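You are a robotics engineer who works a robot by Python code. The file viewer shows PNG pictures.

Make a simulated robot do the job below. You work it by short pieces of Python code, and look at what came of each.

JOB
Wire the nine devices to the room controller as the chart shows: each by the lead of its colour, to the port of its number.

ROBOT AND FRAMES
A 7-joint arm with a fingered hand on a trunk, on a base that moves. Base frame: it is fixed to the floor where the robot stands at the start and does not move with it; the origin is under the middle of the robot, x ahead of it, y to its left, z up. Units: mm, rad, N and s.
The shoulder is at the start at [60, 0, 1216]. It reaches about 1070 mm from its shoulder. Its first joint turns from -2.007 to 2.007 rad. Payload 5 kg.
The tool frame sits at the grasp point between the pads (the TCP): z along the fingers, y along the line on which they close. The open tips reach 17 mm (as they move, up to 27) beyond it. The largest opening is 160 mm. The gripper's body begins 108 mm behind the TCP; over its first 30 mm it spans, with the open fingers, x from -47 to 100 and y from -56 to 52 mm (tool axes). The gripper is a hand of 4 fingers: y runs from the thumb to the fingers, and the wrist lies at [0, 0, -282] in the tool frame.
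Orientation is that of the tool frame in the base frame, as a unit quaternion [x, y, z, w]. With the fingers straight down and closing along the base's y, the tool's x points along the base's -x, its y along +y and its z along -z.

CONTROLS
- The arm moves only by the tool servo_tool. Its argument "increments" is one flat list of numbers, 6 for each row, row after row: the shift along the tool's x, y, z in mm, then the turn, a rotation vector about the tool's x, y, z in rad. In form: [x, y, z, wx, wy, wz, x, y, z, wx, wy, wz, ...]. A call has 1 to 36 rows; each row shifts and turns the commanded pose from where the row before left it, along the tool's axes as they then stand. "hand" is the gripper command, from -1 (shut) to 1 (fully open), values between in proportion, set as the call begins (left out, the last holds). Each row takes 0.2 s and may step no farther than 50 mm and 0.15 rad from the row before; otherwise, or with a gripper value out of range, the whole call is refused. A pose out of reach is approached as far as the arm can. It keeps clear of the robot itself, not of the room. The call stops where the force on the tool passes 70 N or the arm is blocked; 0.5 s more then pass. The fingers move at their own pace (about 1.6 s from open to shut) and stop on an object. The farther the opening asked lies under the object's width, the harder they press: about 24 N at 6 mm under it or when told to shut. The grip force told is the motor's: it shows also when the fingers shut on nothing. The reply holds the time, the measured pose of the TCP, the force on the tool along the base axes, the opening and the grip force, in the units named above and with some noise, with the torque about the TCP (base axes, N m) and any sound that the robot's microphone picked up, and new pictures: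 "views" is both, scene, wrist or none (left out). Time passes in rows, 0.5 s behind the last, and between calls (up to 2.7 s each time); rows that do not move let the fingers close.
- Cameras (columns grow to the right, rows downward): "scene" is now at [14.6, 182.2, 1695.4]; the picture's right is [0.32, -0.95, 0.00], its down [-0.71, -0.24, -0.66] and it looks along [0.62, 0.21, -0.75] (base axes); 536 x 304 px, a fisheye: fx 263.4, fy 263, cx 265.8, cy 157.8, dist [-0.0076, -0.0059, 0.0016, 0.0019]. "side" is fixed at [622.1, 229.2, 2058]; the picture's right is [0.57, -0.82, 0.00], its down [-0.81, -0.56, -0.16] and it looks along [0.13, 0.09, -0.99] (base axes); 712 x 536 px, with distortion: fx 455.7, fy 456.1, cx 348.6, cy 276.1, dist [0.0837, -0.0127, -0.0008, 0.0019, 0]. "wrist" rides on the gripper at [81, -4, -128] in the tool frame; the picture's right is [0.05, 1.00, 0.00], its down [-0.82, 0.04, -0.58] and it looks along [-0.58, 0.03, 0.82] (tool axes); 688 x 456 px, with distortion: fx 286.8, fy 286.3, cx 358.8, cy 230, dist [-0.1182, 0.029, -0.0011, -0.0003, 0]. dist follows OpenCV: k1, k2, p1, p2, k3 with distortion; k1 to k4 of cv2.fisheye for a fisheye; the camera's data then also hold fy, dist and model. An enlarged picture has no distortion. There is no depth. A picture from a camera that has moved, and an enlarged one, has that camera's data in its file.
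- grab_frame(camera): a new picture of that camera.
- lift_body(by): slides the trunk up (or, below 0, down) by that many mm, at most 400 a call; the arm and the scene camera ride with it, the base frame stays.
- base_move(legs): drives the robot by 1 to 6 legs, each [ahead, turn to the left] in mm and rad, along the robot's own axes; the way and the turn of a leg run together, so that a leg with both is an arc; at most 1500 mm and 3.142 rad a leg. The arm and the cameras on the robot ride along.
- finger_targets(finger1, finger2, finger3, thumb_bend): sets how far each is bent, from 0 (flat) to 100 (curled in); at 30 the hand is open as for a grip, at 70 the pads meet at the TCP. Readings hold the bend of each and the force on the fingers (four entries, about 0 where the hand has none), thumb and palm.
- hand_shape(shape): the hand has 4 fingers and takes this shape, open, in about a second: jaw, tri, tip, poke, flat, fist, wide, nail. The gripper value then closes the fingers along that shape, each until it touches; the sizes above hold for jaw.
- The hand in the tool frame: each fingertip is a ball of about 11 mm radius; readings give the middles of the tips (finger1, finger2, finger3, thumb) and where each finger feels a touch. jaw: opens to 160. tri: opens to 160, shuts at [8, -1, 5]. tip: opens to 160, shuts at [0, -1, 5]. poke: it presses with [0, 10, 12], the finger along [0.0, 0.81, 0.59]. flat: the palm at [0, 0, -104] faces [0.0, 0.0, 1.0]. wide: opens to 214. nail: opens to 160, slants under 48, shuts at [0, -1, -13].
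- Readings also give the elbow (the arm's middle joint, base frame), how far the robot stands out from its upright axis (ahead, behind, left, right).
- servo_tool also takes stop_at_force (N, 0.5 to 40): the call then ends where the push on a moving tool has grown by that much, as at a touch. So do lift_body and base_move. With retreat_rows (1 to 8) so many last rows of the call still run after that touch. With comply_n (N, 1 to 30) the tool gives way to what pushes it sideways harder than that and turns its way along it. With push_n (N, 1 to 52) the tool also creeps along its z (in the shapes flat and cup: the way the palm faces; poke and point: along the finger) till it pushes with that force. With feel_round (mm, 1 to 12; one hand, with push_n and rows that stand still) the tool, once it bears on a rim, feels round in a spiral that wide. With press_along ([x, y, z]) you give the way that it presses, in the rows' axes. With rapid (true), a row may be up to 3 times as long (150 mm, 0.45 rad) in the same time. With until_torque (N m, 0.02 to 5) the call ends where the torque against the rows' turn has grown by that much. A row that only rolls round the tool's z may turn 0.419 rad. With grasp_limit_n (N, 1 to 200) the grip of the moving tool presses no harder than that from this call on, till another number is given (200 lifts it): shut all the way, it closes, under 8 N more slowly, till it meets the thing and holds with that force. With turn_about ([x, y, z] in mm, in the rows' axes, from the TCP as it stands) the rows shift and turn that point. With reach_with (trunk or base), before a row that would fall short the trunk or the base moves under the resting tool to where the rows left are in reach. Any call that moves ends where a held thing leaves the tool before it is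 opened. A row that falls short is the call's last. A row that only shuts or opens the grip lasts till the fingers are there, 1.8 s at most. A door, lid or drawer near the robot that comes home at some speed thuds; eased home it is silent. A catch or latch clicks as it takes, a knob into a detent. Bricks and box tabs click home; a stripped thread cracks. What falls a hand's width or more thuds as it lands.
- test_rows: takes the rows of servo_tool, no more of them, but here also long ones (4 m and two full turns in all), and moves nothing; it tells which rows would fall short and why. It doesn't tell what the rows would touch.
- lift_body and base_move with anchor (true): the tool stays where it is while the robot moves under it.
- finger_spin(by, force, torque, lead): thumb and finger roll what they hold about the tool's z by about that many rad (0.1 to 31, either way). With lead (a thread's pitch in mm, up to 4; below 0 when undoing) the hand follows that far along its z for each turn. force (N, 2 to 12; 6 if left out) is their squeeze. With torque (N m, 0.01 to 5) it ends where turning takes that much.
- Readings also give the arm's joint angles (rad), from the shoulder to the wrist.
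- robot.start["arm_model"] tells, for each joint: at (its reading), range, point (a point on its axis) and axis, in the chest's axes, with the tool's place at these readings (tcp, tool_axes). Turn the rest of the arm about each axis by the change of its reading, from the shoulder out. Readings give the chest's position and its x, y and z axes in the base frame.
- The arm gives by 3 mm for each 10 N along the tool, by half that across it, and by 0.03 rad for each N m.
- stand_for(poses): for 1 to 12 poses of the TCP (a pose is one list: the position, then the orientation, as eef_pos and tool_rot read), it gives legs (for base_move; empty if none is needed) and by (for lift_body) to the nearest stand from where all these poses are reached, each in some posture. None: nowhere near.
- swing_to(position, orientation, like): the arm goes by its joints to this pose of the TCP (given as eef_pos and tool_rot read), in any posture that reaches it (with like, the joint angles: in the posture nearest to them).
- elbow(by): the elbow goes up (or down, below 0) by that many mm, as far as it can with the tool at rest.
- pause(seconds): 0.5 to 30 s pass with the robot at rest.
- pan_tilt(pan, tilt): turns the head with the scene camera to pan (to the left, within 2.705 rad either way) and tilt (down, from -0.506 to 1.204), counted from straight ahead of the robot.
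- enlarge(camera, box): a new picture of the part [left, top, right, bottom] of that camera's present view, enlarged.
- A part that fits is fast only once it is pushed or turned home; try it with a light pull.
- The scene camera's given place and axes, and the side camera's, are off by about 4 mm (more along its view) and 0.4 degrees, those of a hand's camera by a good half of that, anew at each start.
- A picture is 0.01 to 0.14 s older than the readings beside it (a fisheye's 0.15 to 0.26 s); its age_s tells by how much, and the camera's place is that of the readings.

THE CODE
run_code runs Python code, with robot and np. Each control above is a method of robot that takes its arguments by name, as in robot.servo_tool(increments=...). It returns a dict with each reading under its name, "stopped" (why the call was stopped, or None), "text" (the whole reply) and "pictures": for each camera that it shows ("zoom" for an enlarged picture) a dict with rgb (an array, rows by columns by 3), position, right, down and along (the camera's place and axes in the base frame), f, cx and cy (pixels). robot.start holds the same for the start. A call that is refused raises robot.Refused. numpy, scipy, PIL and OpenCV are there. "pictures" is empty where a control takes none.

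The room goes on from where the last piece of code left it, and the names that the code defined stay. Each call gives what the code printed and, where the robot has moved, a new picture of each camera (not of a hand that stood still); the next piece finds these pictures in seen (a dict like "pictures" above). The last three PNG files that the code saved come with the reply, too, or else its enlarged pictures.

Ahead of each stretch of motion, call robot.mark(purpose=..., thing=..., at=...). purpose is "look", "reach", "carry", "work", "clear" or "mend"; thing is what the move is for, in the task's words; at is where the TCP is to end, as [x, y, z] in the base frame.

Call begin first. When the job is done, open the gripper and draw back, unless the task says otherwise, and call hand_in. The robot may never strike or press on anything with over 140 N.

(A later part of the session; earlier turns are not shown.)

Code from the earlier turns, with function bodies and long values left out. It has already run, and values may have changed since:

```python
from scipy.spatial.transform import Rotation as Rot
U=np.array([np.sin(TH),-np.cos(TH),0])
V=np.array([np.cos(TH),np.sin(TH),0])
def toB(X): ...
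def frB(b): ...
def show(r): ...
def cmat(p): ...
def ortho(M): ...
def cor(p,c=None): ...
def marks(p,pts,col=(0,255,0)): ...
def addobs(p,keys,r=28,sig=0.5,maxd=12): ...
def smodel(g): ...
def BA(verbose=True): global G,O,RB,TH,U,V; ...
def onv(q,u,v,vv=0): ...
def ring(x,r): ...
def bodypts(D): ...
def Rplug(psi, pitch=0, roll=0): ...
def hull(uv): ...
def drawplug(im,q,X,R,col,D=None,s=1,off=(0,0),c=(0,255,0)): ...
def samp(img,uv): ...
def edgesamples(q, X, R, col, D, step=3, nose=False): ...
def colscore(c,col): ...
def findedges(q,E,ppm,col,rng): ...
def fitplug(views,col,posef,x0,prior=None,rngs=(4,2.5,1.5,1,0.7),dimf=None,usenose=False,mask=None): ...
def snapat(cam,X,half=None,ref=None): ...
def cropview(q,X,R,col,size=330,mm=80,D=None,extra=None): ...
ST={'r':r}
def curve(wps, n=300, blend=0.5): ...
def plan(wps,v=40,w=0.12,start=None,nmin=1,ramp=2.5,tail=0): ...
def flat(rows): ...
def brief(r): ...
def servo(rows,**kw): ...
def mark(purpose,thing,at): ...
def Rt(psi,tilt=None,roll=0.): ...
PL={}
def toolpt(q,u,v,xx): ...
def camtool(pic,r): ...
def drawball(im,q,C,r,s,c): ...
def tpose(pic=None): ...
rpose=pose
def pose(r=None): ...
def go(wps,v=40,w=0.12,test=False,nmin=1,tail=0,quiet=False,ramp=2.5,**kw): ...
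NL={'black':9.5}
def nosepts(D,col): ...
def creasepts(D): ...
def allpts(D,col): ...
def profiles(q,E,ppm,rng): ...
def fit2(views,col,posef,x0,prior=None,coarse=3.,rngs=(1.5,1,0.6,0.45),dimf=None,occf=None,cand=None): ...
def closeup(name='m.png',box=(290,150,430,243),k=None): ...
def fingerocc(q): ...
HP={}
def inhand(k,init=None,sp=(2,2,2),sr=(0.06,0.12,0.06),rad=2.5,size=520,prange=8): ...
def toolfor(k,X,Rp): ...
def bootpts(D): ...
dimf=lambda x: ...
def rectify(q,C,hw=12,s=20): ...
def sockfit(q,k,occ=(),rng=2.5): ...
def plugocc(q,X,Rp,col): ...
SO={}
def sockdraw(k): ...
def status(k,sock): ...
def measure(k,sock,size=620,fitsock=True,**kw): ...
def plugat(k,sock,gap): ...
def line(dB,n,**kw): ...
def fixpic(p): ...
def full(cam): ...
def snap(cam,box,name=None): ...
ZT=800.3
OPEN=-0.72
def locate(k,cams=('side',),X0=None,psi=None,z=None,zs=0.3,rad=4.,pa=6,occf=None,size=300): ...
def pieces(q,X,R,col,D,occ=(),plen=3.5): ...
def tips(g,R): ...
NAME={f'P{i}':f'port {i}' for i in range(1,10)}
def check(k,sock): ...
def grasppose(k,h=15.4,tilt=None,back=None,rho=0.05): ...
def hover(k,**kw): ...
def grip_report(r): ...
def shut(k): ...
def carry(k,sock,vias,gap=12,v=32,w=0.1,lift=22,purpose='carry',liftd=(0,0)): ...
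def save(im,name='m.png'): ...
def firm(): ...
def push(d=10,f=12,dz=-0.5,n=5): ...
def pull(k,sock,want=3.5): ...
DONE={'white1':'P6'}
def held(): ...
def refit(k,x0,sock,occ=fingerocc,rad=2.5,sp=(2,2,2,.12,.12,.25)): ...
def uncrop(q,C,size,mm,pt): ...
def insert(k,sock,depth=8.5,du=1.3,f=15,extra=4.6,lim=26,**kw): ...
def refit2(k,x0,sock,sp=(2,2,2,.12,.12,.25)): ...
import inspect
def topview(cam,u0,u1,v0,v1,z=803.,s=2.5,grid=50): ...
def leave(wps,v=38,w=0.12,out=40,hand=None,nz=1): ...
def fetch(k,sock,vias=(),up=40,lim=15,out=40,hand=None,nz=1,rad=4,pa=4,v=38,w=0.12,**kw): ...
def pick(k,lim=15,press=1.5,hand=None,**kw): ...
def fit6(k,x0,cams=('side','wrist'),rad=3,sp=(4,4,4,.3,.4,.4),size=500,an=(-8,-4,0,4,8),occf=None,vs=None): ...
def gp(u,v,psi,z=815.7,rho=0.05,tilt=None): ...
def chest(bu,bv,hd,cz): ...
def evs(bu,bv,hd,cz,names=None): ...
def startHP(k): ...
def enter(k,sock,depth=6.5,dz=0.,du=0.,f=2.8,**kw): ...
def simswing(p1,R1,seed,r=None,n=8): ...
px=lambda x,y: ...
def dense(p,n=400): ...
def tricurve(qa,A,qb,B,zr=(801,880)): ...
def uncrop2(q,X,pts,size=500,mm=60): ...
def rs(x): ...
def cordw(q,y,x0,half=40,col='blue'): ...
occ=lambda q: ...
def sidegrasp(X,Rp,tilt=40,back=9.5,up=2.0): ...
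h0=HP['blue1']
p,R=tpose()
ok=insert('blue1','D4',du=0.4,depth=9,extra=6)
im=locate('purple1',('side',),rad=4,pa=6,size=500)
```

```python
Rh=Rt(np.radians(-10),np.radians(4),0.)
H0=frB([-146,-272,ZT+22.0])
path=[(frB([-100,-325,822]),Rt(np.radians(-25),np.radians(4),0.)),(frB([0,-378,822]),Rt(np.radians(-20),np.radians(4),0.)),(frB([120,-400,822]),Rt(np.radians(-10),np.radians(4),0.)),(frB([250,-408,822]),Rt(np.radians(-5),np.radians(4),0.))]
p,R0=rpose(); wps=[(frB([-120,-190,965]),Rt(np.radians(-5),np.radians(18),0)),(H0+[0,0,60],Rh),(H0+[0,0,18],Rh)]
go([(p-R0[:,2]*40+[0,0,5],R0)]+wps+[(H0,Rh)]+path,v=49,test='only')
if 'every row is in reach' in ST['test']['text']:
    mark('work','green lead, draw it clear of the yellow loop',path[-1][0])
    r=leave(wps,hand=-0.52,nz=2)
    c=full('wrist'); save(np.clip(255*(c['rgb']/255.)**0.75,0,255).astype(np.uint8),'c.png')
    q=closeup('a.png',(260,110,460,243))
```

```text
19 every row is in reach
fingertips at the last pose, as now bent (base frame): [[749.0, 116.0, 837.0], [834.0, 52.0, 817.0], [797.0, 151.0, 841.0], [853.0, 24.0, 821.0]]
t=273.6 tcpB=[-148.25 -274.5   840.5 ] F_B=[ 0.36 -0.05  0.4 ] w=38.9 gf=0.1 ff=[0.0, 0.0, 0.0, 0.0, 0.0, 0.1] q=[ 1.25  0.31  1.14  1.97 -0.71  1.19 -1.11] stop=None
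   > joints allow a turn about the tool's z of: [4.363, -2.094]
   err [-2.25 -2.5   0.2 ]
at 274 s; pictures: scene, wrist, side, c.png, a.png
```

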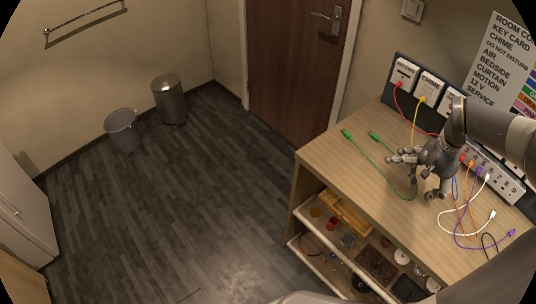

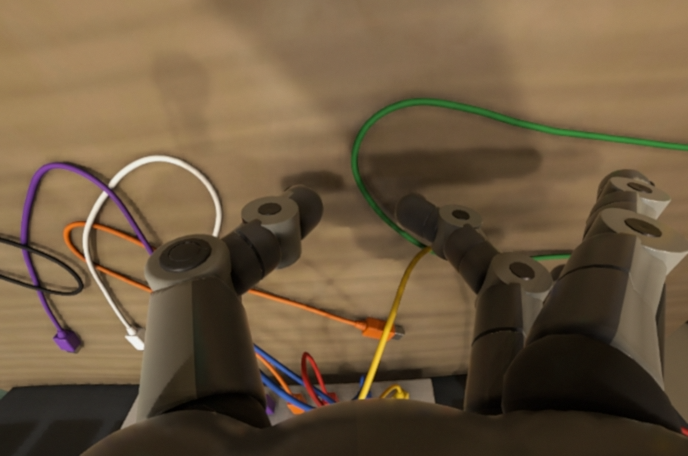

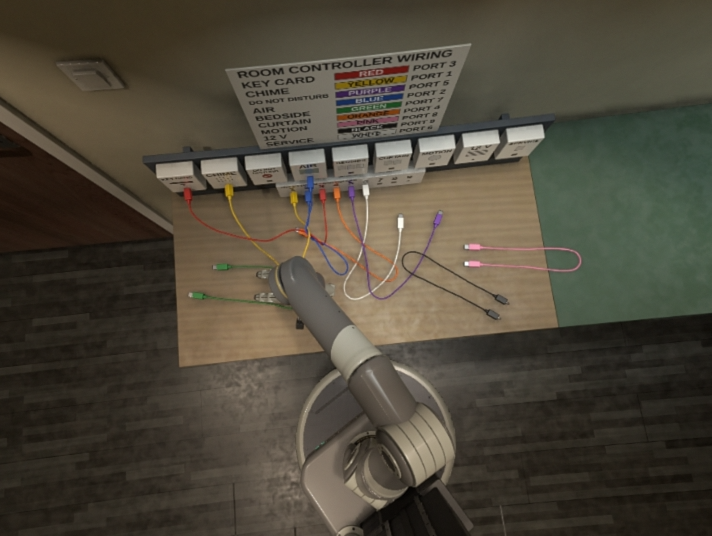

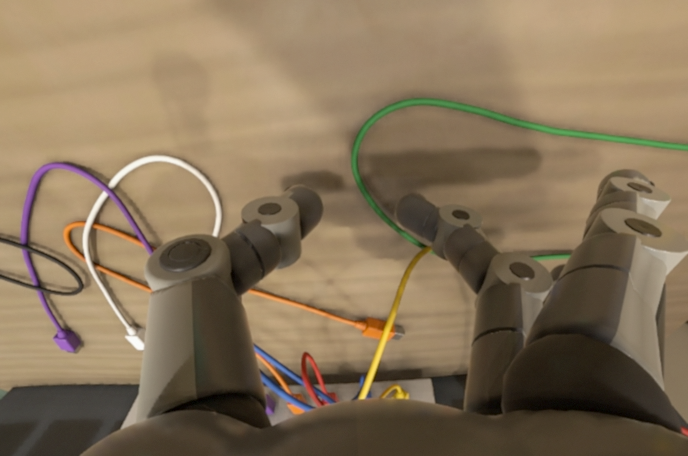

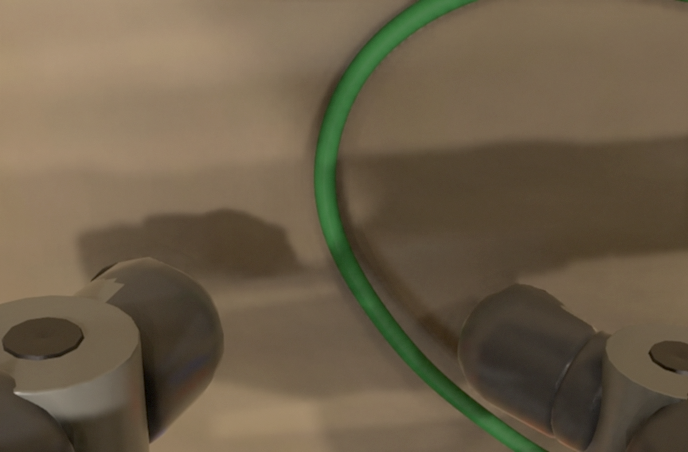

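```python
r=go([(frB([-145,-274,821.6]),Rh)],v=6,w=0.05,ramp=1.2,hand=-0.87)
zz=toB(tpose()[0])[2]; pp=[(np.r_[a[:2],zz],R) for a,R in path]
rows=plan(pp[:3],v=12,w=0.05,ramp=1.5); print(len(rows))
r=servo(rows,push_n=1.5,stop_at_force=8); brief(r)
save(topview('side',-500,300,-440,0,s=1.8),'a.png')
```

```text
t=275.1 tcpB=[-143.03 -275.06  821.9 ] F_B=[0.12 0.29 0.3 ] w=9.1 gf=0.0 ff=[0.1, 0.0, 0.1, 0.0, 0.0, 0.0] q=[ 1.23  0.34  1.12  2.   -0.73  1.14 -1.08] stop=None
   > joints allow a turn about the tool's z of: [4.363, -2.094]
   err [ 1.72 -1.22  0.24] [-0.91  2.61  4.19] rows 5 eef-cam [0.25 0.16 0.06]
27
t=287.7 tcpB=[ 119.55 -399.76  819.8 ] F_B=[-1.41 -0.1   2.  ] w=10.7 gf=0.1 ff=[0.1, 0.0, 0.0, 0.0, 0.7, 0.0] q=[ 1.58 -0.12  0.59  2.31 -0.16  1.   -2.19] stop=None
   > touch: [-, -, -, [7.5, -19.9, 19.3]]
   > joints allow a turn about the tool's z of: [5.236, -0.873]
at 288 s; pictures: scene, wrist, side, a.png
```

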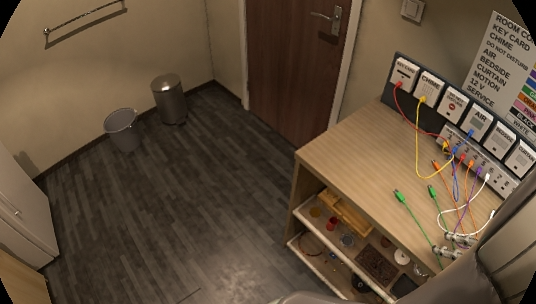

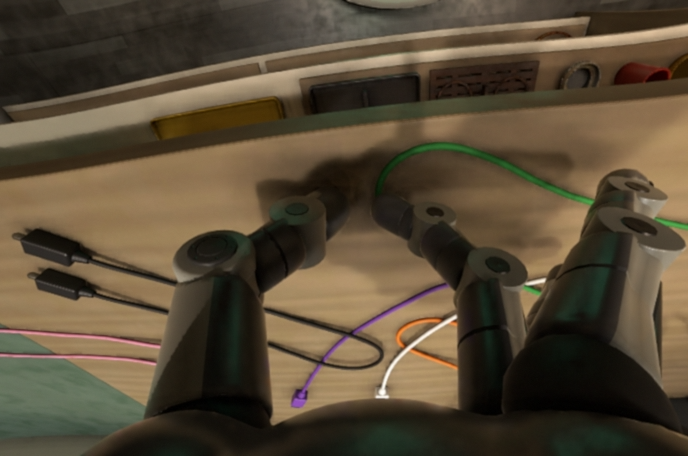

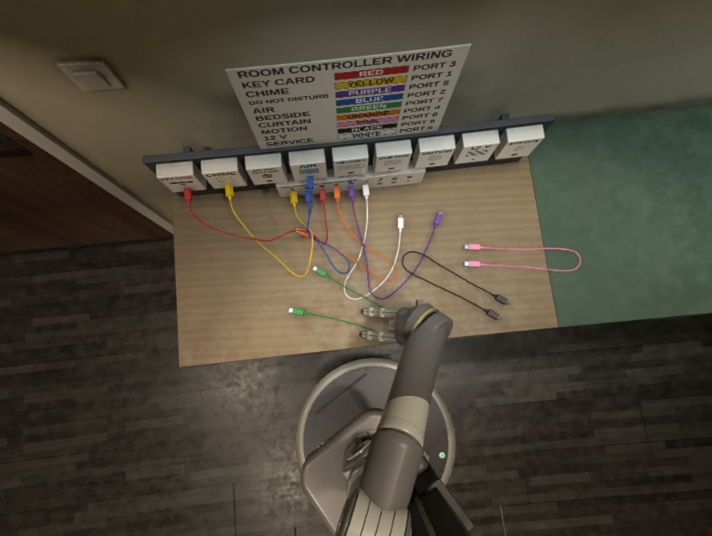

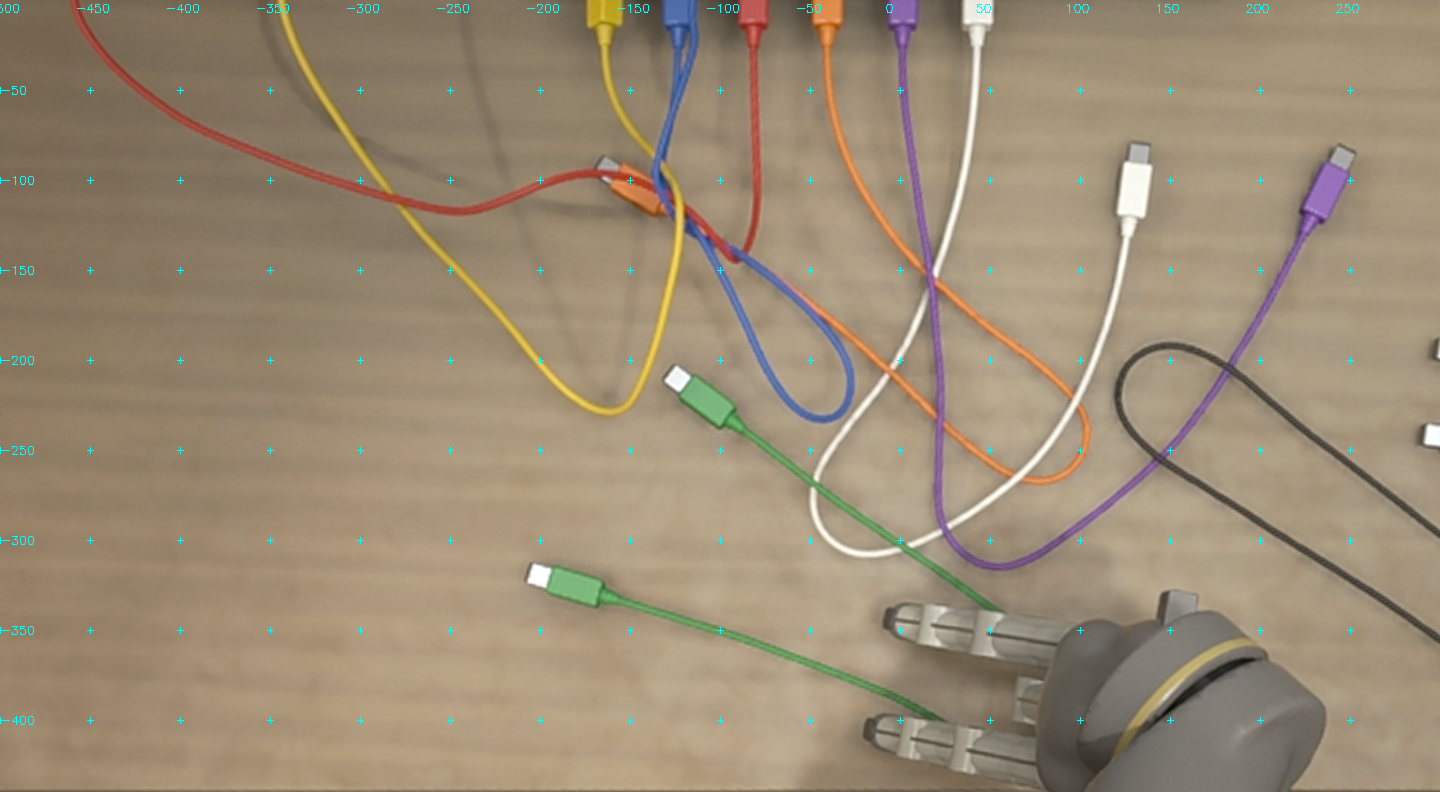

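```python
im=locate('green1',('side',),X0=frB([-107,-224,807]),psi=np.radians(50),rad=4,pa=8,size=500); save(im,'a.png')
im=locate('green2',('side',),X0=frB([-180,-326,807]),psi=np.radians(75),rad=4,pa=8,size=500); save(im,'b.png')
print(tips(*grasppose('green1',rho=0.065)))
```

```text
green1 [-106.45 -224.65  806.99] 53.0 moved [ 0.55 -0.65 -0.01] ok 0.79
green2 [-179.41 -326.72  806.99] 73.2 moved [ 0.59 -0.72 -0.01] ok 0.82
{'f1': array([-139.89, -354.77,  813.65]), 'f3': array([-180.72, -326.8 ,  847.56]), 'cam': array([  21.54, -316.01,  852.21])}
at 288 s; pictures: a.png, b.png
```

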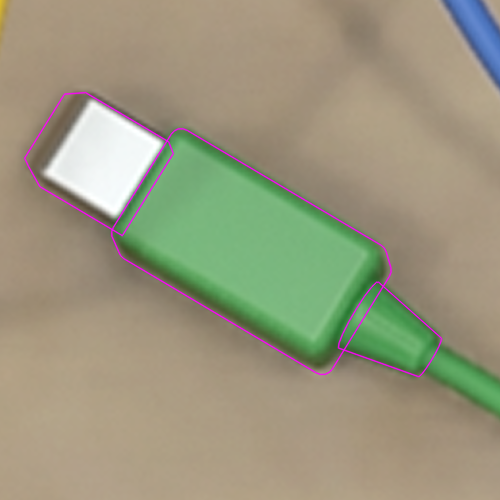

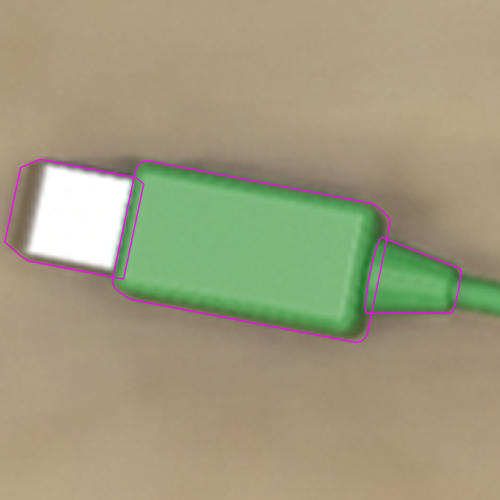

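```python
_src=inspect.getsource(inhand).replace("ST['q']=q;","ST['ok']=ok; ST['e']=e; ST['q']=q;"); exec(_src)
def insert(k,sock,depth=9,du=2.2,f=15,extra=5,lim=26,**kw):
    im=enter(k,sock,depth=depth,f=5,grasp_limit_n=lim,**kw); r=ST['r']; grip_report(r)
    d=status(k,sock); Ln=NL.get(k[:-1],14)
    if d[1]<min(5,depth-2.5) or not held() or 'left the tool' in str(r['stopped']): save(im); print('NOT ENTERED'); return False
    r=firm(); ft=np.array(r['fingertips'])
    if not held() or ft[1,1]-ft[3,1]<27.5: print('GRIP SLIPPED',ft); save(check(k,sock)); return False
    r=line([du,min(12,Ln-d[1]+extra),-0.4],5,stop_at_force=f); grip_report(r); print(r['fingertips']); save(check(k,sock))
    return 'heard' in r['text']
def plugin(k,sock,vias,v=34,w=0.11,lift=22,liftd=(0,0),want=6,ins={},**kw):
    im=carry(k,sock,vias,v=v,w=w,lift=lift,liftd=liftd,**kw); save(im,'a.png')
    if im is None or not held(): print('LOST'); return False
    if ST['ok']<0.55 or np.any(np.abs(ST['e'])>[8,12,12]) or sock not in SO: print('CHECK',ST['ok'],ST['e']); return False
    ok=insert(k,sock,**ins)
    if ok: print(pull(k,sock,want=want)); DONE[k]=sock
    return ok
def fetch2(k,sock,first,up=40,hand=OPEN,rad=4,pa=4,v=38,w=0.12,**kw):
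    h,R=hover(k,**kw); mark('reach',f'{k[:-1]} lead, plug for '+NAME[sock],grasppose(k,**kw)[0])
    r=go(list(first)+[(h+[0,0,up],R),(h,R)],v=v,w=w,tail=1,test=True,hand=hand,grasp_limit_n=200)
    if r is None or r['stopped']: return False
    Xs=PL[k][0]; save(locate(k,('wrist',),size=500,rad=rad,pa=pa,zs=1.2)); Xw,pw=PL[k]; hd=Rplug(pw)[:,0]
    PL[k]=(Xw+hd*((Xs-Xw)@hd)*0.5,pw); return np.linalg.norm(Xw-Xs)<5.5
p,R=tpose()
ok=fetch2('green1','P7',[(p+[0,0,35]+6*U,R),(frB([20,-320,900]),Rt(np.radians(25),np.radians(20),-0.03))],up=35,rho=0.065); print(ok)
```

```text
16 would fall short: row 15 (row 15: joint 2, 7 at its end (1 is at the shoulder); short by 12.0 mm and 0.017 rad; another posture of the arm reaches the last pose; with reach_with the robot looks for a place from which the rows are in reach)
fingertips at the last pose, as now bent (base frame): [[637.0, 351.0, 837.0], [742.0, 399.0, 837.0], [632.0, 400.0, 871.0], [776.0, 401.0, 839.0]]
False
at 288 s; pictures: scene, wrist, side
```

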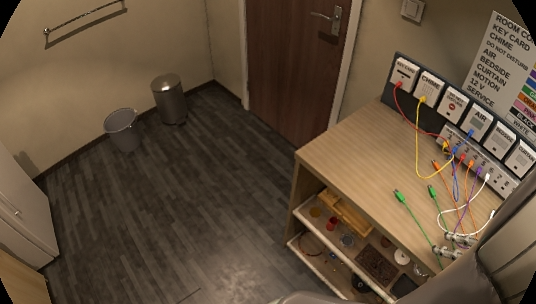

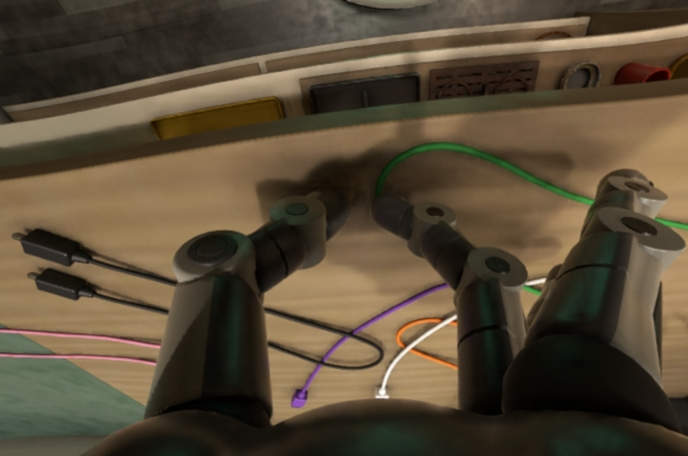

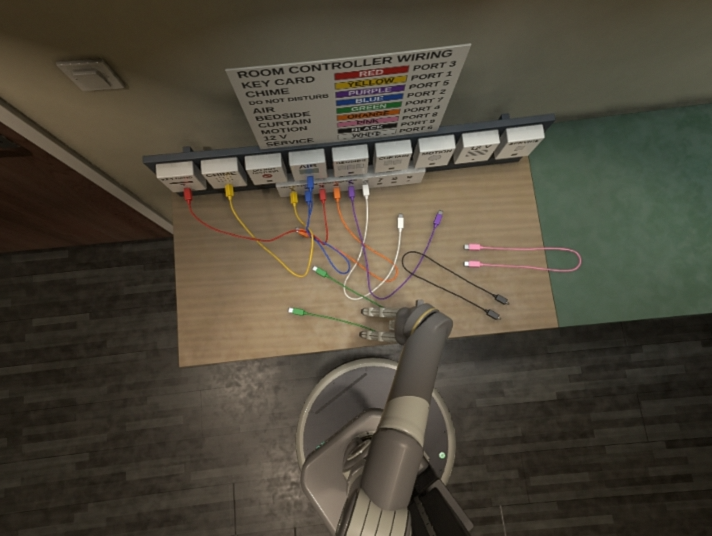

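```python
h,Rg=hover('green1',rho=0.065); p,R=tpose(); g=grasppose('green1',rho=0.065)[0]
def tst(wps,v=38,w=0.12):
    rows=plan(wps,v,w,tail=1); t=robot.test_rows(increments=flat(rows)); return len(rows),t['text'].split('\n')[0][:170]
for via in ([20,-260,900,15,8],[-20,-230,910,30,10],[0,-240,900,0,15],[-60,-230,905,45,10],[-60,-230,905,10,30]):
    print(via,tst([(p+[0,0,35]+6*U,R),(frB(via[:3]),Rt(np.radians(via[3]),np.radians(via[4]),-0.03)),(h+[0,0,35],Rg),(h,Rg),(g,Rg)]))
```

```text
[20, -260, 900, 15, 8] (17, 'would fall short: row 12, 13 (row 12: joint 1, 7 at its end (1 is at the shoulder); short by 7.0 mm and 0.052 rad; another posture of the arm reaches the last pose; with ')
[-20, -230, 910, 30, 10] (17, 'would fall short: row 13 (row 13: joint 1, 7 at its end (1 is at the shoulder); short by 8.0 mm and 0.087 rad; another posture of the arm reaches the last pose; with reac')
[0, -240, 900, 0, 15] (19, 'would fall short: row 14 (row 14: joint 7 at its end (1 is at the shoulder); short by 10.0 mm and 0.122 rad; another posture of the arm reaches the last pose; with reach_')
[-60, -230, 905, 45, 10] (18, 'every row is in reach')
[-60, -230, 905, 10, 30] (19, 'would fall short: row 17 (row 17: joint 2, 7 at its end (1 is at the shoulder); short by 18.0 mm and 0.017 rad; another posture of the arm reaches the last pose; with rea')
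at 288 s; pictures: scene, wrist, side
```

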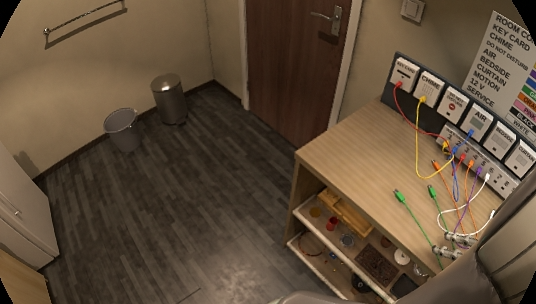

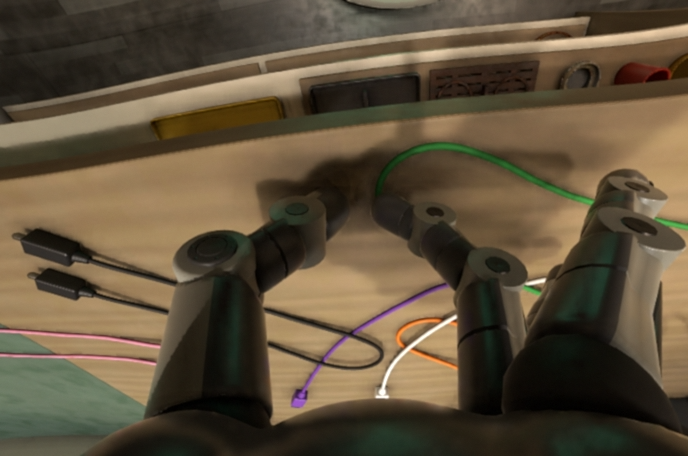

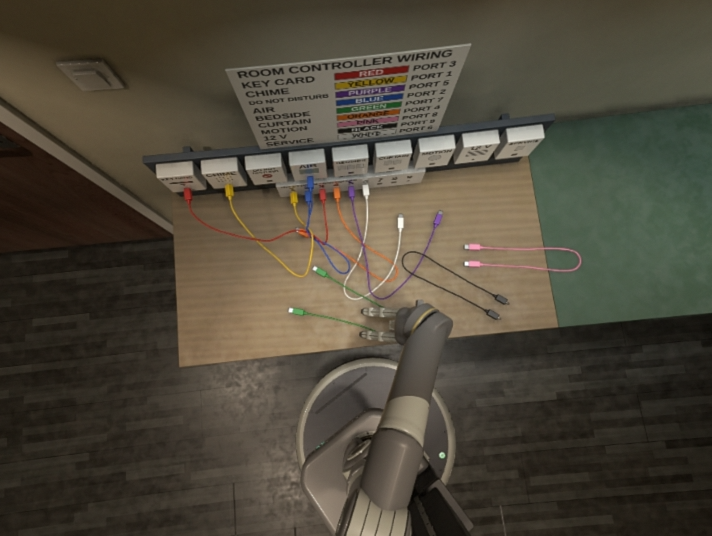

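```python
mark('reach','green lead, plug for port 7',g)
p,R=tpose(); r=go([(p+[0,0,22]+6*U,R),(p+[0,0,55]+30*V-10*U,R)],v=22,hand=OPEN,test=True)
r=robot.base_move(legs=[[0,-0.7]],anchor=True); ST['r']=r; brief(r); print(toB(np.array(r['chest position'])),r['robot x, y, heading'])
for via in ([20,-300,900,25,18],[-20,-250,905,35,12],[-60,-230,905,45,10]):
    print(via,tst([(frB(via[:3]),Rt(np.radians(via[3]),np.radians(via[4]),-0.03)),(h+[0,0,35],Rg),(h,Rg),(g,Rg)]))
```

```text
t=289.3 tcpB=[ 110.11 -368.24  874.  ] F_B=[ 0.47 -0.68 -0.2 ] w=21.8 gf=0.1 ff=[0.0, 0.1, 0.1, 0.1, 0.0, 0.1] q=[ 1.54 -0.13  0.59  2.17 -0.23  1.19 -2.18] stop=None
   > joints allow a turn about the tool's z of: [5.236, -0.873]
   err [ 0.46  1.56 -0.94] [-2.36 -1.03 -1.35] rows 6 eef-cam [0.46 0.05 0.18]
t=295.6 tcpB=[ 102.17 -367.31  873.2 ] F_B=[-0.    1.06 -0.5 ] w=21.8 gf=0.0 ff=[0.0, 0.0, 0.0, 0.0, 0.0, 0.1] q=[ 1.16 -0.28  0.92  2.22 -0.06  1.23 -2.28] stop=None
[   7.29 -781.27  917.2 ] [410.7, -31.8, 0.575]
[20, -300, 900, 25, 18] (15, 'would fall short: row 13, 14 (row 13: joint 1, 2 at its end (1 is at the shoulder); short by 7.0 mm and 0.0 rad; another posture of the arm reaches the last pose; with re')
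[-20, -250, 905, 35, 12] (16, 'would fall short: row 14, 15 (row 14: joint 1, 2 at its end (1 is at the shoulder); short by 8.0 mm and 0.0 rad; another posture of the arm reaches the last pose; with re')
[-60, -230, 905, 45, 10] (17, 'every row is in reach')
at 296 s; pictures: scene, wrist, side
```

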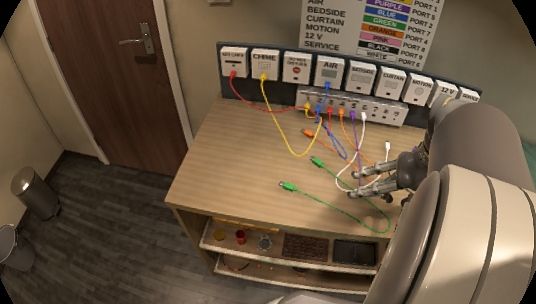

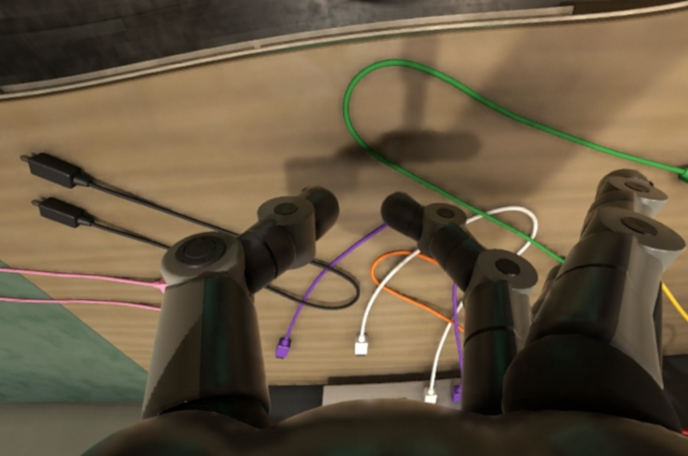

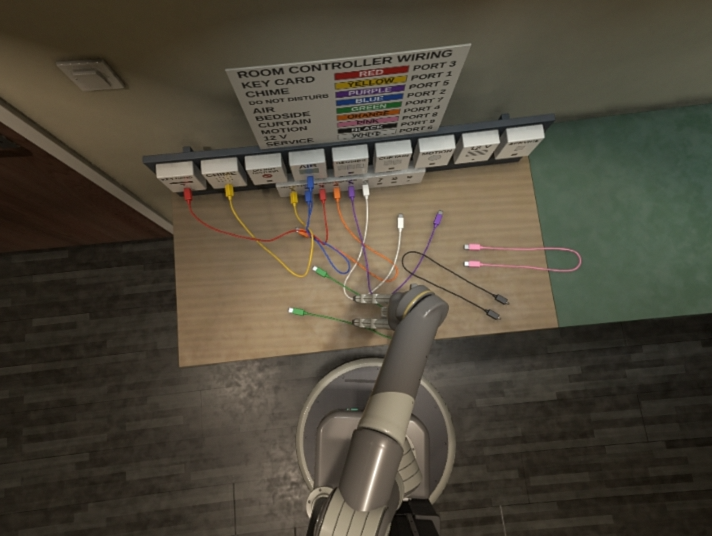

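```python
ok=fetch2('green1','P7',[(frB([-60,-230,905]),Rt(np.radians(45),np.radians(10),-0.03))],up=35,rho=0.065); print(ok)
```

```text
t=299.3 tcpB=[ -84.82 -241.92  845.1 ] F_B=[-0.38 -0.59  0.7 ] w=21.8 gf=0.1 ff=[0.0, 0.0, 0.0, 0.0, 0.0, 0.0] q=[ 1.25  0.34  1.48  2.22  0.1   0.61 -2.88] stop=None
   > joints allow a turn about the tool's z of: [6.283, -1.047]
   err [ 0.65 -0.62  1.  ] [ 0.31  0.08 -1.91] rows 16 eef-cam [ 0.47 -0.35  0.31]
green1 [-108.91 -223.18  806.95] 52.9 moved [-2.46  1.47 -0.04] ok 0.87
True
at 299 s; pictures: scene, wrist, side, m.png
```

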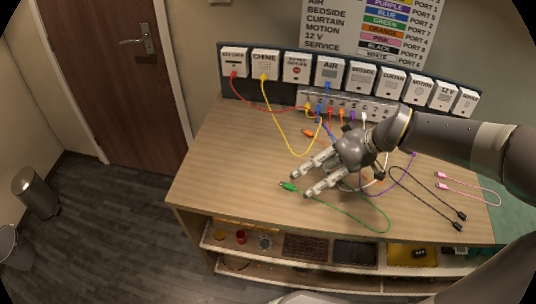

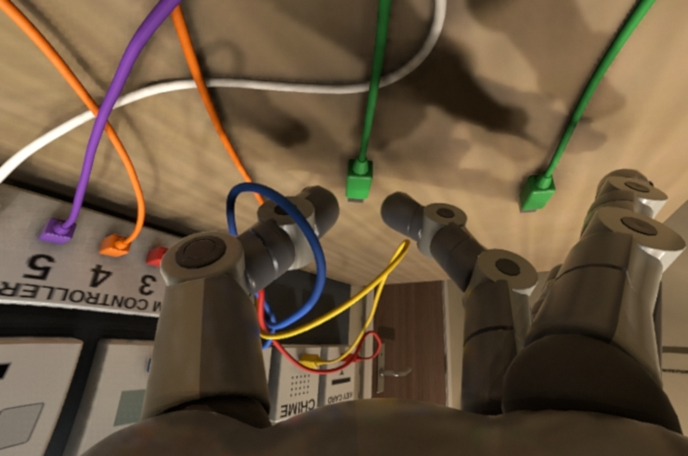

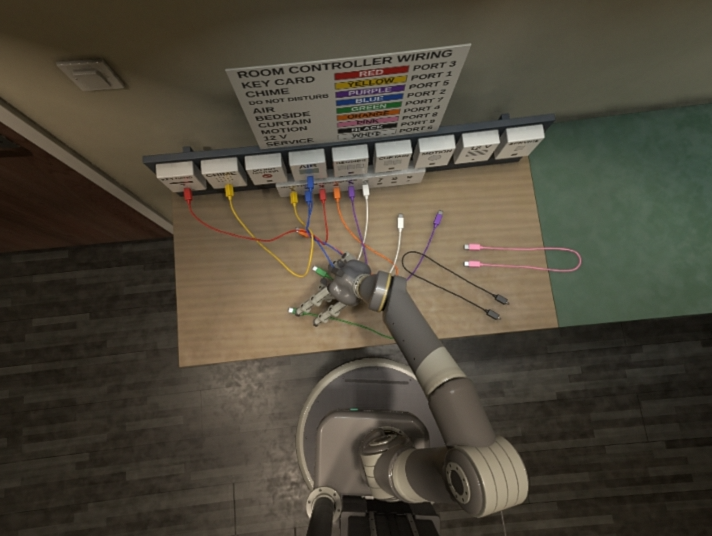

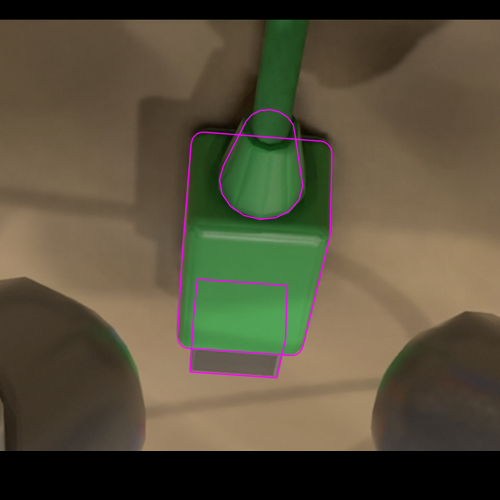

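```python
h,Rg=hover('green1',rho=0.065); hd=Rplug(PL['green1'][1])[:,0]; lf=Rplug(PL['green1'][1])[:,1]
mark('mend','green lead, plug for port 7',grasppose('green1',rho=0.065)[0])
wps=[(h+[0,0,48]-hd*8,Rg),(h+[0,0,52]-hd*30+lf*20,Rg),(h+[0,0,12]-hd*42+lf*26,Rg),(h-hd*18+lf*12,Rg),(h,Rg)]
r=go(wps,v=20,w=0.1,tail=1,test=True)
```

```text
t=301.7 tcpB=[ -88.16 -239.81  843.8 ] F_B=[ 0.56  0.04 -0.9 ] w=22.1 gf=0.0 ff=[0.0, 0.0, 0.0, 0.0, 0.1, 0.0] q=[ 1.25  0.5   1.56  2.21 -0.25  0.59 -2.56] stop=None
   > joints allow a turn about the tool's z of: [6.283, -1.047]
   err [-1.13  0.8  -0.22] [ 0.88 -0.26  2.4 ] rows 11 eef-cam [ 0.28 -0.23  0.22]
at 302 s; pictures: scene, wrist, side
```

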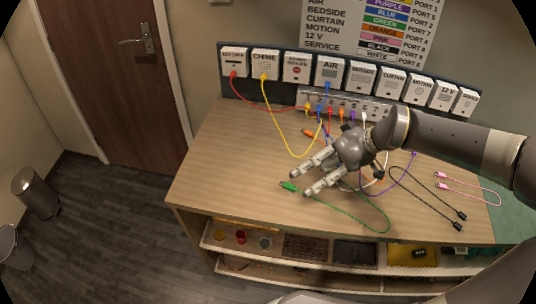

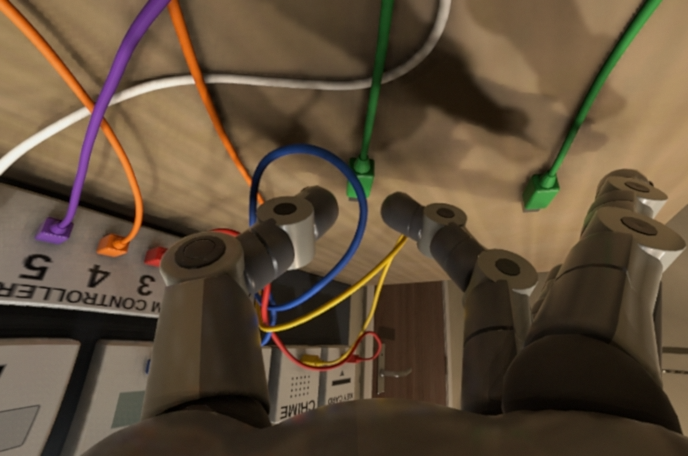

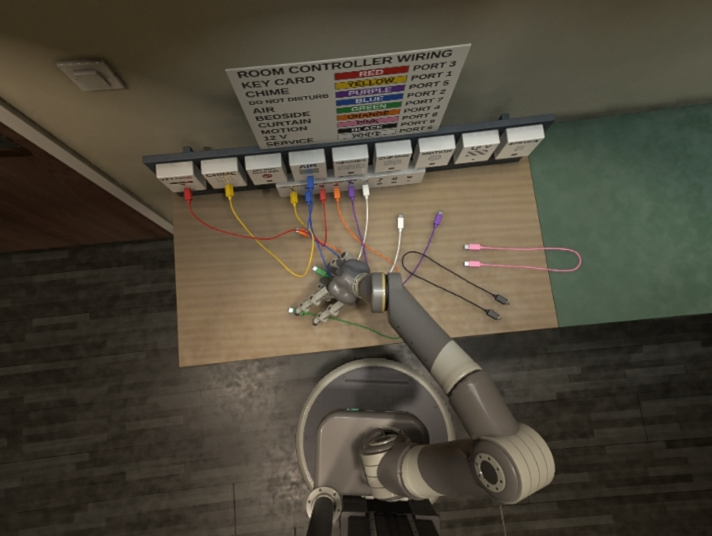

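```python
p,R=tpose()
rows=np.r_[np.zeros((2,6)),plan([(p+[0,0,45]+lf*12,R),(p+[0,0,95]+lf*18,R)],v=18,w=0.1,tail=1)]
print(robot.test_rows(increments=flat(rows))['text'][:80])
r=servo(rows,hand=0.1); brief(r)
```

```text
every row is in reach
fingertips at the last pose, as now bent (base frame): [[6
t=304.9 tcpB=[ -98.7  -253.31  940.4 ] F_B=[0.11 0.43 0.  ] w=87.2 gf=0.0 ff=[0.1, 0.1, 0.1, 0.0, 0.0, 0.0] q=[ 1.53  0.46  1.92  2.12 -0.27  0.85 -2.55] stop=None
   > joints allow a turn about the tool's z of: [5.934, -1.047]
at 305 s; pictures: scene, wrist, side
```

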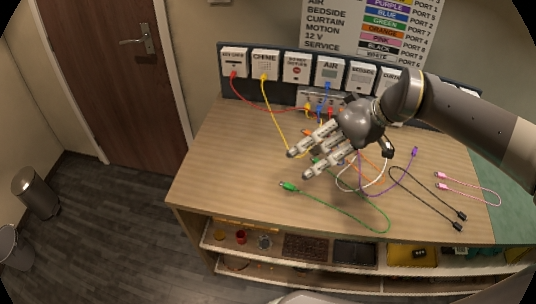

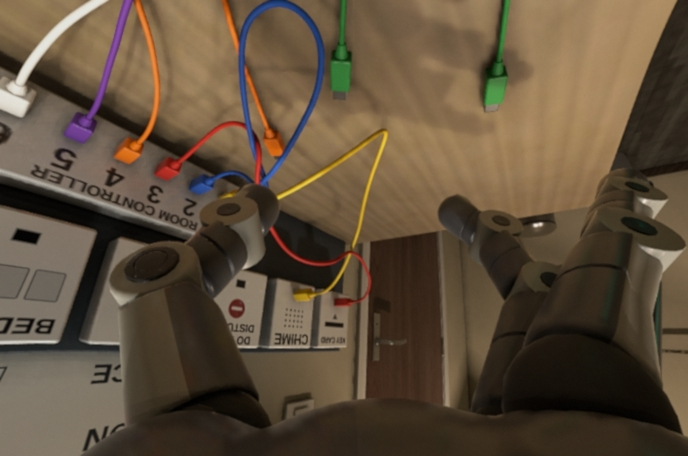

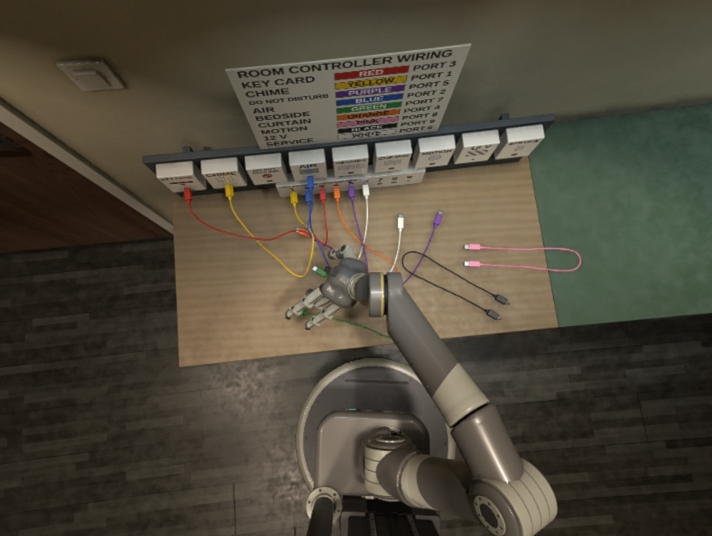

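```python
wps=[(h+[0,0,80]-hd*14+lf*50,Rg),(h+[0,0,22]-hd*12+lf*52,Rg),(h+[0,0,-2]-hd*5+lf*30,Rg),(h+[0,0,-3],Rg)]
r=go(wps,v=20,w=0.1,tail=1,test=True,hand=OPEN)
Xs=PL['green1'][0]; save(locate('green1',('wrist',),size=500,rad=3,pa=4,zs=1.2)); PL['green1']=(PL['green1'][0]-hd*1.2,PL['green1'][1])
```

```text
t=307.4 tcpB=[ -87.89 -241.63  837.7 ] F_B=[-0.83  0.72  0.3 ] w=23.0 gf=0.0 ff=[0.0, 0.0, 0.0, 0.1, 0.0, 0.0] q=[ 1.25  0.5   1.55  2.22 -0.23  0.58 -2.58] stop=None
   > joints allow a turn about the tool's z of: [6.283, -1.047]
   err [-0.63 -1.13 -2.92] [-0.24  0.33  2.81] rows 11 eef-cam [ 0.05 -0.12 -0.17]
green1 [-109.65 -223.45  806.02] 53.0 moved [-1.88  0.59 -0.93] ok 0.74
at 307 s; pictures: scene, wrist, side, m.png
```

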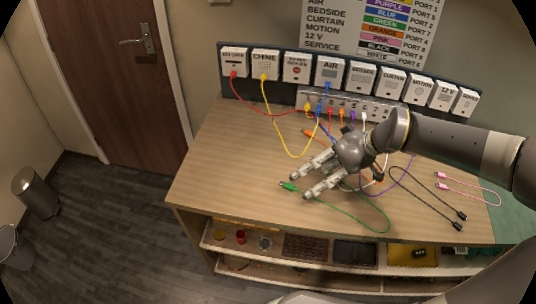

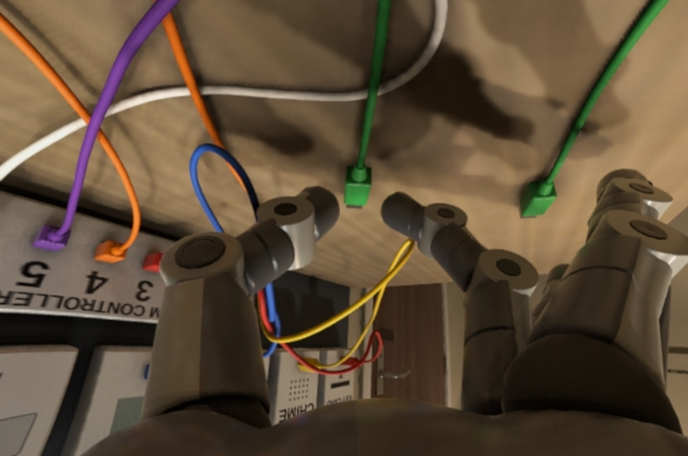

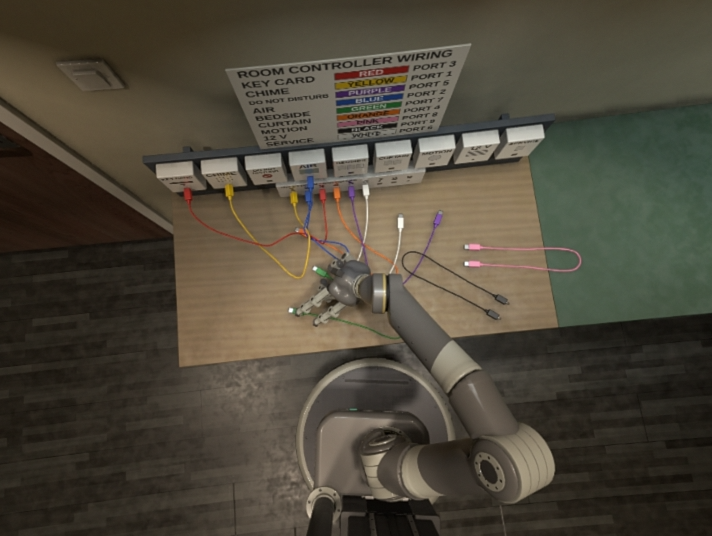

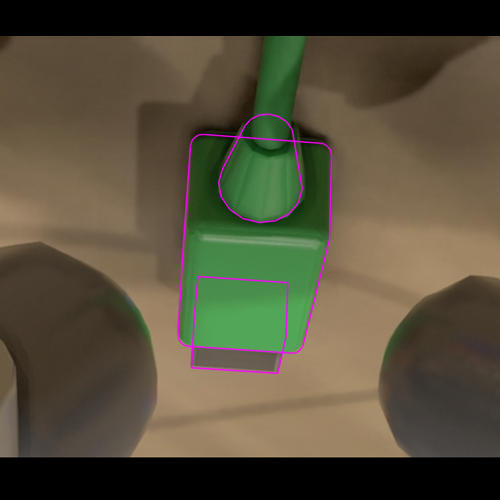

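```python
im1=pick('green1',lim=15,rho=0.065,press=2.6,back=11.5); print(held()); save(im1)
vias7=[(-75,-265,838,48),(20,-275,865,22),(108,-200,872,2),(92,-105,858,0),(80,-68,847,0)]
def tstcarry(k,sock,vias,lift=22,v=36,w=0.11):
    p,R=tpose(); wps=[(p+[0,0,lift],R)]+[toolfor(k,frB(b[:3]),Rplug(np.radians(b[3]))) for b in vias]+[toolfor(k,plugat(k,sock,12),Rplug(0)),toolfor(k,plugat(k,sock,-30),Rplug(0))]
    return tst(wps,v,w)
print(tstcarry('green1','P7',vias7))
```

```text
t=309.0 tcpB=[ -97.67 -232.61  818.4 ] F_B=[-1.23  0.41  4.  ] w=23.2 gf=0.0 ff=[0.1, 0.0, 0.1, 0.0, 3.6, 0.1] q=[ 1.13  0.51  1.44  2.22 -0.24  0.51 -2.54] stop=None
   > touch: [-, -, -, [8.4, -26.4, 18.2]]
   > joints allow a turn about the tool's z of: [6.283, -1.047]
   err [-0.21  0.93  1.59] [ 2.31 -1.17  0.26] rows 8 eef-cam [ 0.42 -0.03 -0.24]
t=310.1 tcpB=[ -97.23 -232.72  818.5 ] F_B=[0.95 0.63 3.5 ] w=132.8 gf=7.6 ff=[0.0, 5.6, 0.0, 0.0, 9.5, 0.0] q=[ 1.14  0.51  1.45  2.22 -0.24  0.51 -2.54] stop=None
   > mean force: [0.78, 0.29, 3.6]
   > touch: [-, [0.3, 7.3, 5.0], -, [3.4, -13.8, 11.5]]
[[30.5, 123.8, -14.5], [-0.5, 14.4, 3.7], [-31.1, 124.0, -14.5], [-0.1, -19.1, 4.2]] [2.0, 68.0, 2.0, 66.0]
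   contact below ball centres [1.4, 8.1]
green1 in hand [-5.24 -0.95 17.96] d [0.23 0.58 0.68] [ 0.71  0.01 -1.07] ok 0.71 sd [0.76 0.25 0.32] [0.77 0.21 0.79] | B [-108.45 -223.38  806.72] yaw,pitch,roll [51.95 -0.02  0.71]
True
(18, 'every row is in reach')
at 310 s; pictures: scene, wrist, side, m.png
```

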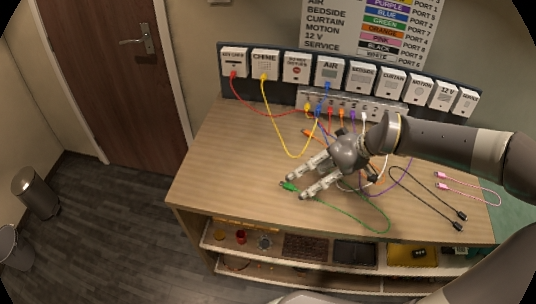

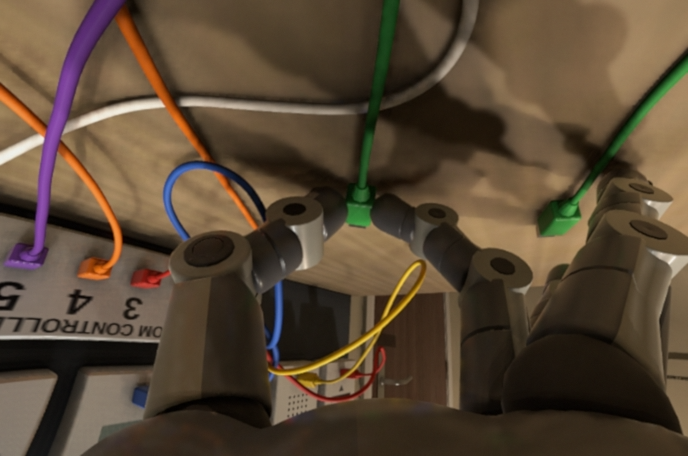

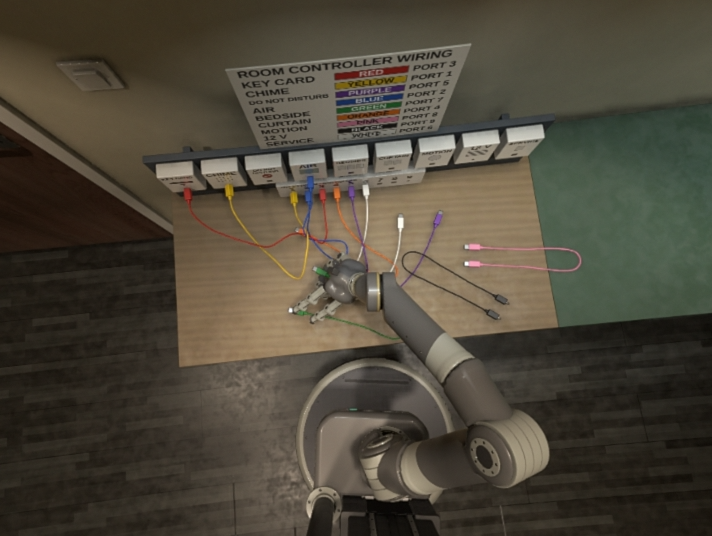

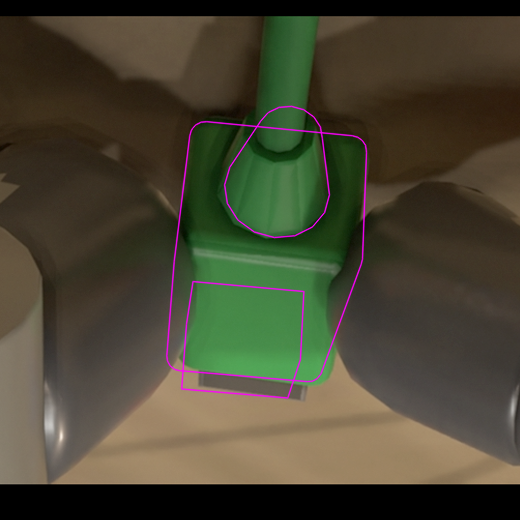

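```python
def plugin(k,sock,vias,v=36,w=0.11,lift=22,liftd=(0,0),want=6,ins={},okmin=0.72,**kw):
    im=carry(k,sock,vias,v=v,w=w,lift=lift,liftd=liftd,**kw); save(im,'a.png')
    if im is None or not held(): print('LOST'); return False
    if ST['ok']<okmin or np.any(np.abs(ST['e'])>[8,12,12]) or sock not in SO: print('CHECK',ST['ok'],ST['e']); return False
    ok=insert(k,sock,**ins)
    if ok: print(pull(k,sock,want=want)); DONE[k]=sock
    return ok
HP['green1']=(HP['green1'][0],HP['green1'][1]@Rot.from_rotvec([0,0,0.03]).as_matrix())
print(plugin('green1','P7',vias7,lift=16,liftd=(8,-8)))
```

```text
t=314.1 tcpB=[ 79.21 -54.98 852.9 ] F_B=[-0.36  0.05  0.  ] w=132.6 gf=6.1 ff=[0.0, 5.7, 0.0, 0.0, 5.5, 0.0] q=[ 0.81  0.55  1.07  1.83 -1.06  0.64 -1.2 ] stop=None
   > touch: [-, [2.1, 6.8, 5.5], -, [1.2, -8.8, 6.2]]
   > joints allow a turn about the tool's z of: [5.934, -1.92]
   err [ 0.27  0.35 -2.93] [-6.29 -0.32  2.71] rows 17 eef-cam [-0.12  0.17 -0.22]
[[30.5, 123.8, -14.5], [-0.5, 16.8, 3.9], [-30.1, 124.2, -15.1], [-0.1, -19.1, 4.2]]
   contact below ball centres [2.5, 2.7]
green1 in hand [-4.98 -0.26 17.66] d [-0.4   0.68  0.09] [ 4.93 -0.51  1.54] ok 0.89 sd [0.45 0.06 0.21] [0.44 0.18 0.26] | B [ 79.56 -41.12 841.3 ] yaw,pitch,roll [1.68 0.22 4.91]
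   socket offset [ 0.05 -0.9 ] 0.73 0.82
   nose tip vs socket (u,v,z) [ -1.34 -12.13  -2.92]
t=317.0 tcpB=[ 77.39 -36.04 856.8 ] F_B=[-0.03 -1.56  0.5 ] w=133.1 gf=6.3 ff=[0.0, 5.8, 0.1, 0.0, 5.8, 0.0] q=[ 0.66  0.54  0.96  1.77 -1.16  0.71 -1.12] stop=stopped in row 11: the force on the tool changed by as much as was asked; the commanded pose now lies on the row's line, as far along as the tool got
   > touch: [-, [1.3, 6.8, 4.8], -, [0.9, -9.5, 6.4]]
   > joints allow a turn about the tool's z of: [5.934, -1.92]
   > stopped in row 11: the force on the tool changed by as much as was asked; the commanded pose now lies on the row's line, as far along as the tool got
   err [-1.06 -2.01  0.95] [ 2.73 -0.03 -2.8 ] rows 11 eef-cam [ 0.05 -0.05 -0.25]
green1 in hand [-5.19 -0.25 18.33] d [ 0.55 -0.04 -0.44] [ 0.1   0.33 -0.49] ok 0.95 sd [0.42 0.05 0.2 ] [0.44 0.17 0.26] | B [ 79.07 -21.44 844.87] yaw,pitch,roll [-0.65 -0.17  0.1 ]
   nose tip vs socket (u,v,z) [-0.65  7.56  0.46]
   contact below ball centres [0.6, 3.5]
   nose tip vs socket (u,v,z) [-0.65  7.56  0.46]
t=317.8 tcpB=[ 80.24 -37.32 855.7 ] F_B=[ 1.22 -2.25 -0.3 ] w=131.4 gf=13.0 ff=[0.0, 14.0, 0.0, 0.0, 12.5, 0.1] q=[ 0.66  0.54  0.96  1.77 -1.16  0.71 -1.12] stop=None
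   > mean force: [-1.03, -2.72, 0.67]
   > touch: [-, [0.6, 12.3, 5.0], -, [1.4, -5.8, 7.0]]
   contact below ball centres [-0.2, 3.8]
t=319.2 tcpB=[ 80.16 -29.04 858.8 ] F_B=[  1.59 -11.58   3.9 ] w=131.5 gf=16.3 ff=[0.0, 18.0, 0.1, 0.0, 14.4, 0.0] q=[ 0.64  0.56  0.95  1.73 -1.16  0.73 -1.15] stop=None
   > touch: [-, [1.3, 15.5, 4.3], -, [2.2, -6.7, 6.0]]
   > joints allow a turn about the tool's z of: [5.934, -1.92]
   contact below ball centres [0.6, 3.3]
[[29.9, 127.1, -17.1], [-0.3, 18.1, 4.3], [-30.3, 126.6, -16.8], [0.5, -14.6, 4.2]]
green1 in hand [-4.48  2.55 18.48] d [-0.52  2.71 -0.85] [-0.17  0.36 -1.01] ok 0.88 sd [0.5  0.06 0.24] [0.54 0.2  0.29] | B [ 79.05 -15.27 845.64] yaw,pitch,roll [-1.67 -0.79  0.02]
   nose tip vs socket (u,v,z) [-0.15 13.71  0.92]
False
at 319 s; pictures: scene, wrist, side, a.png, m.png
```

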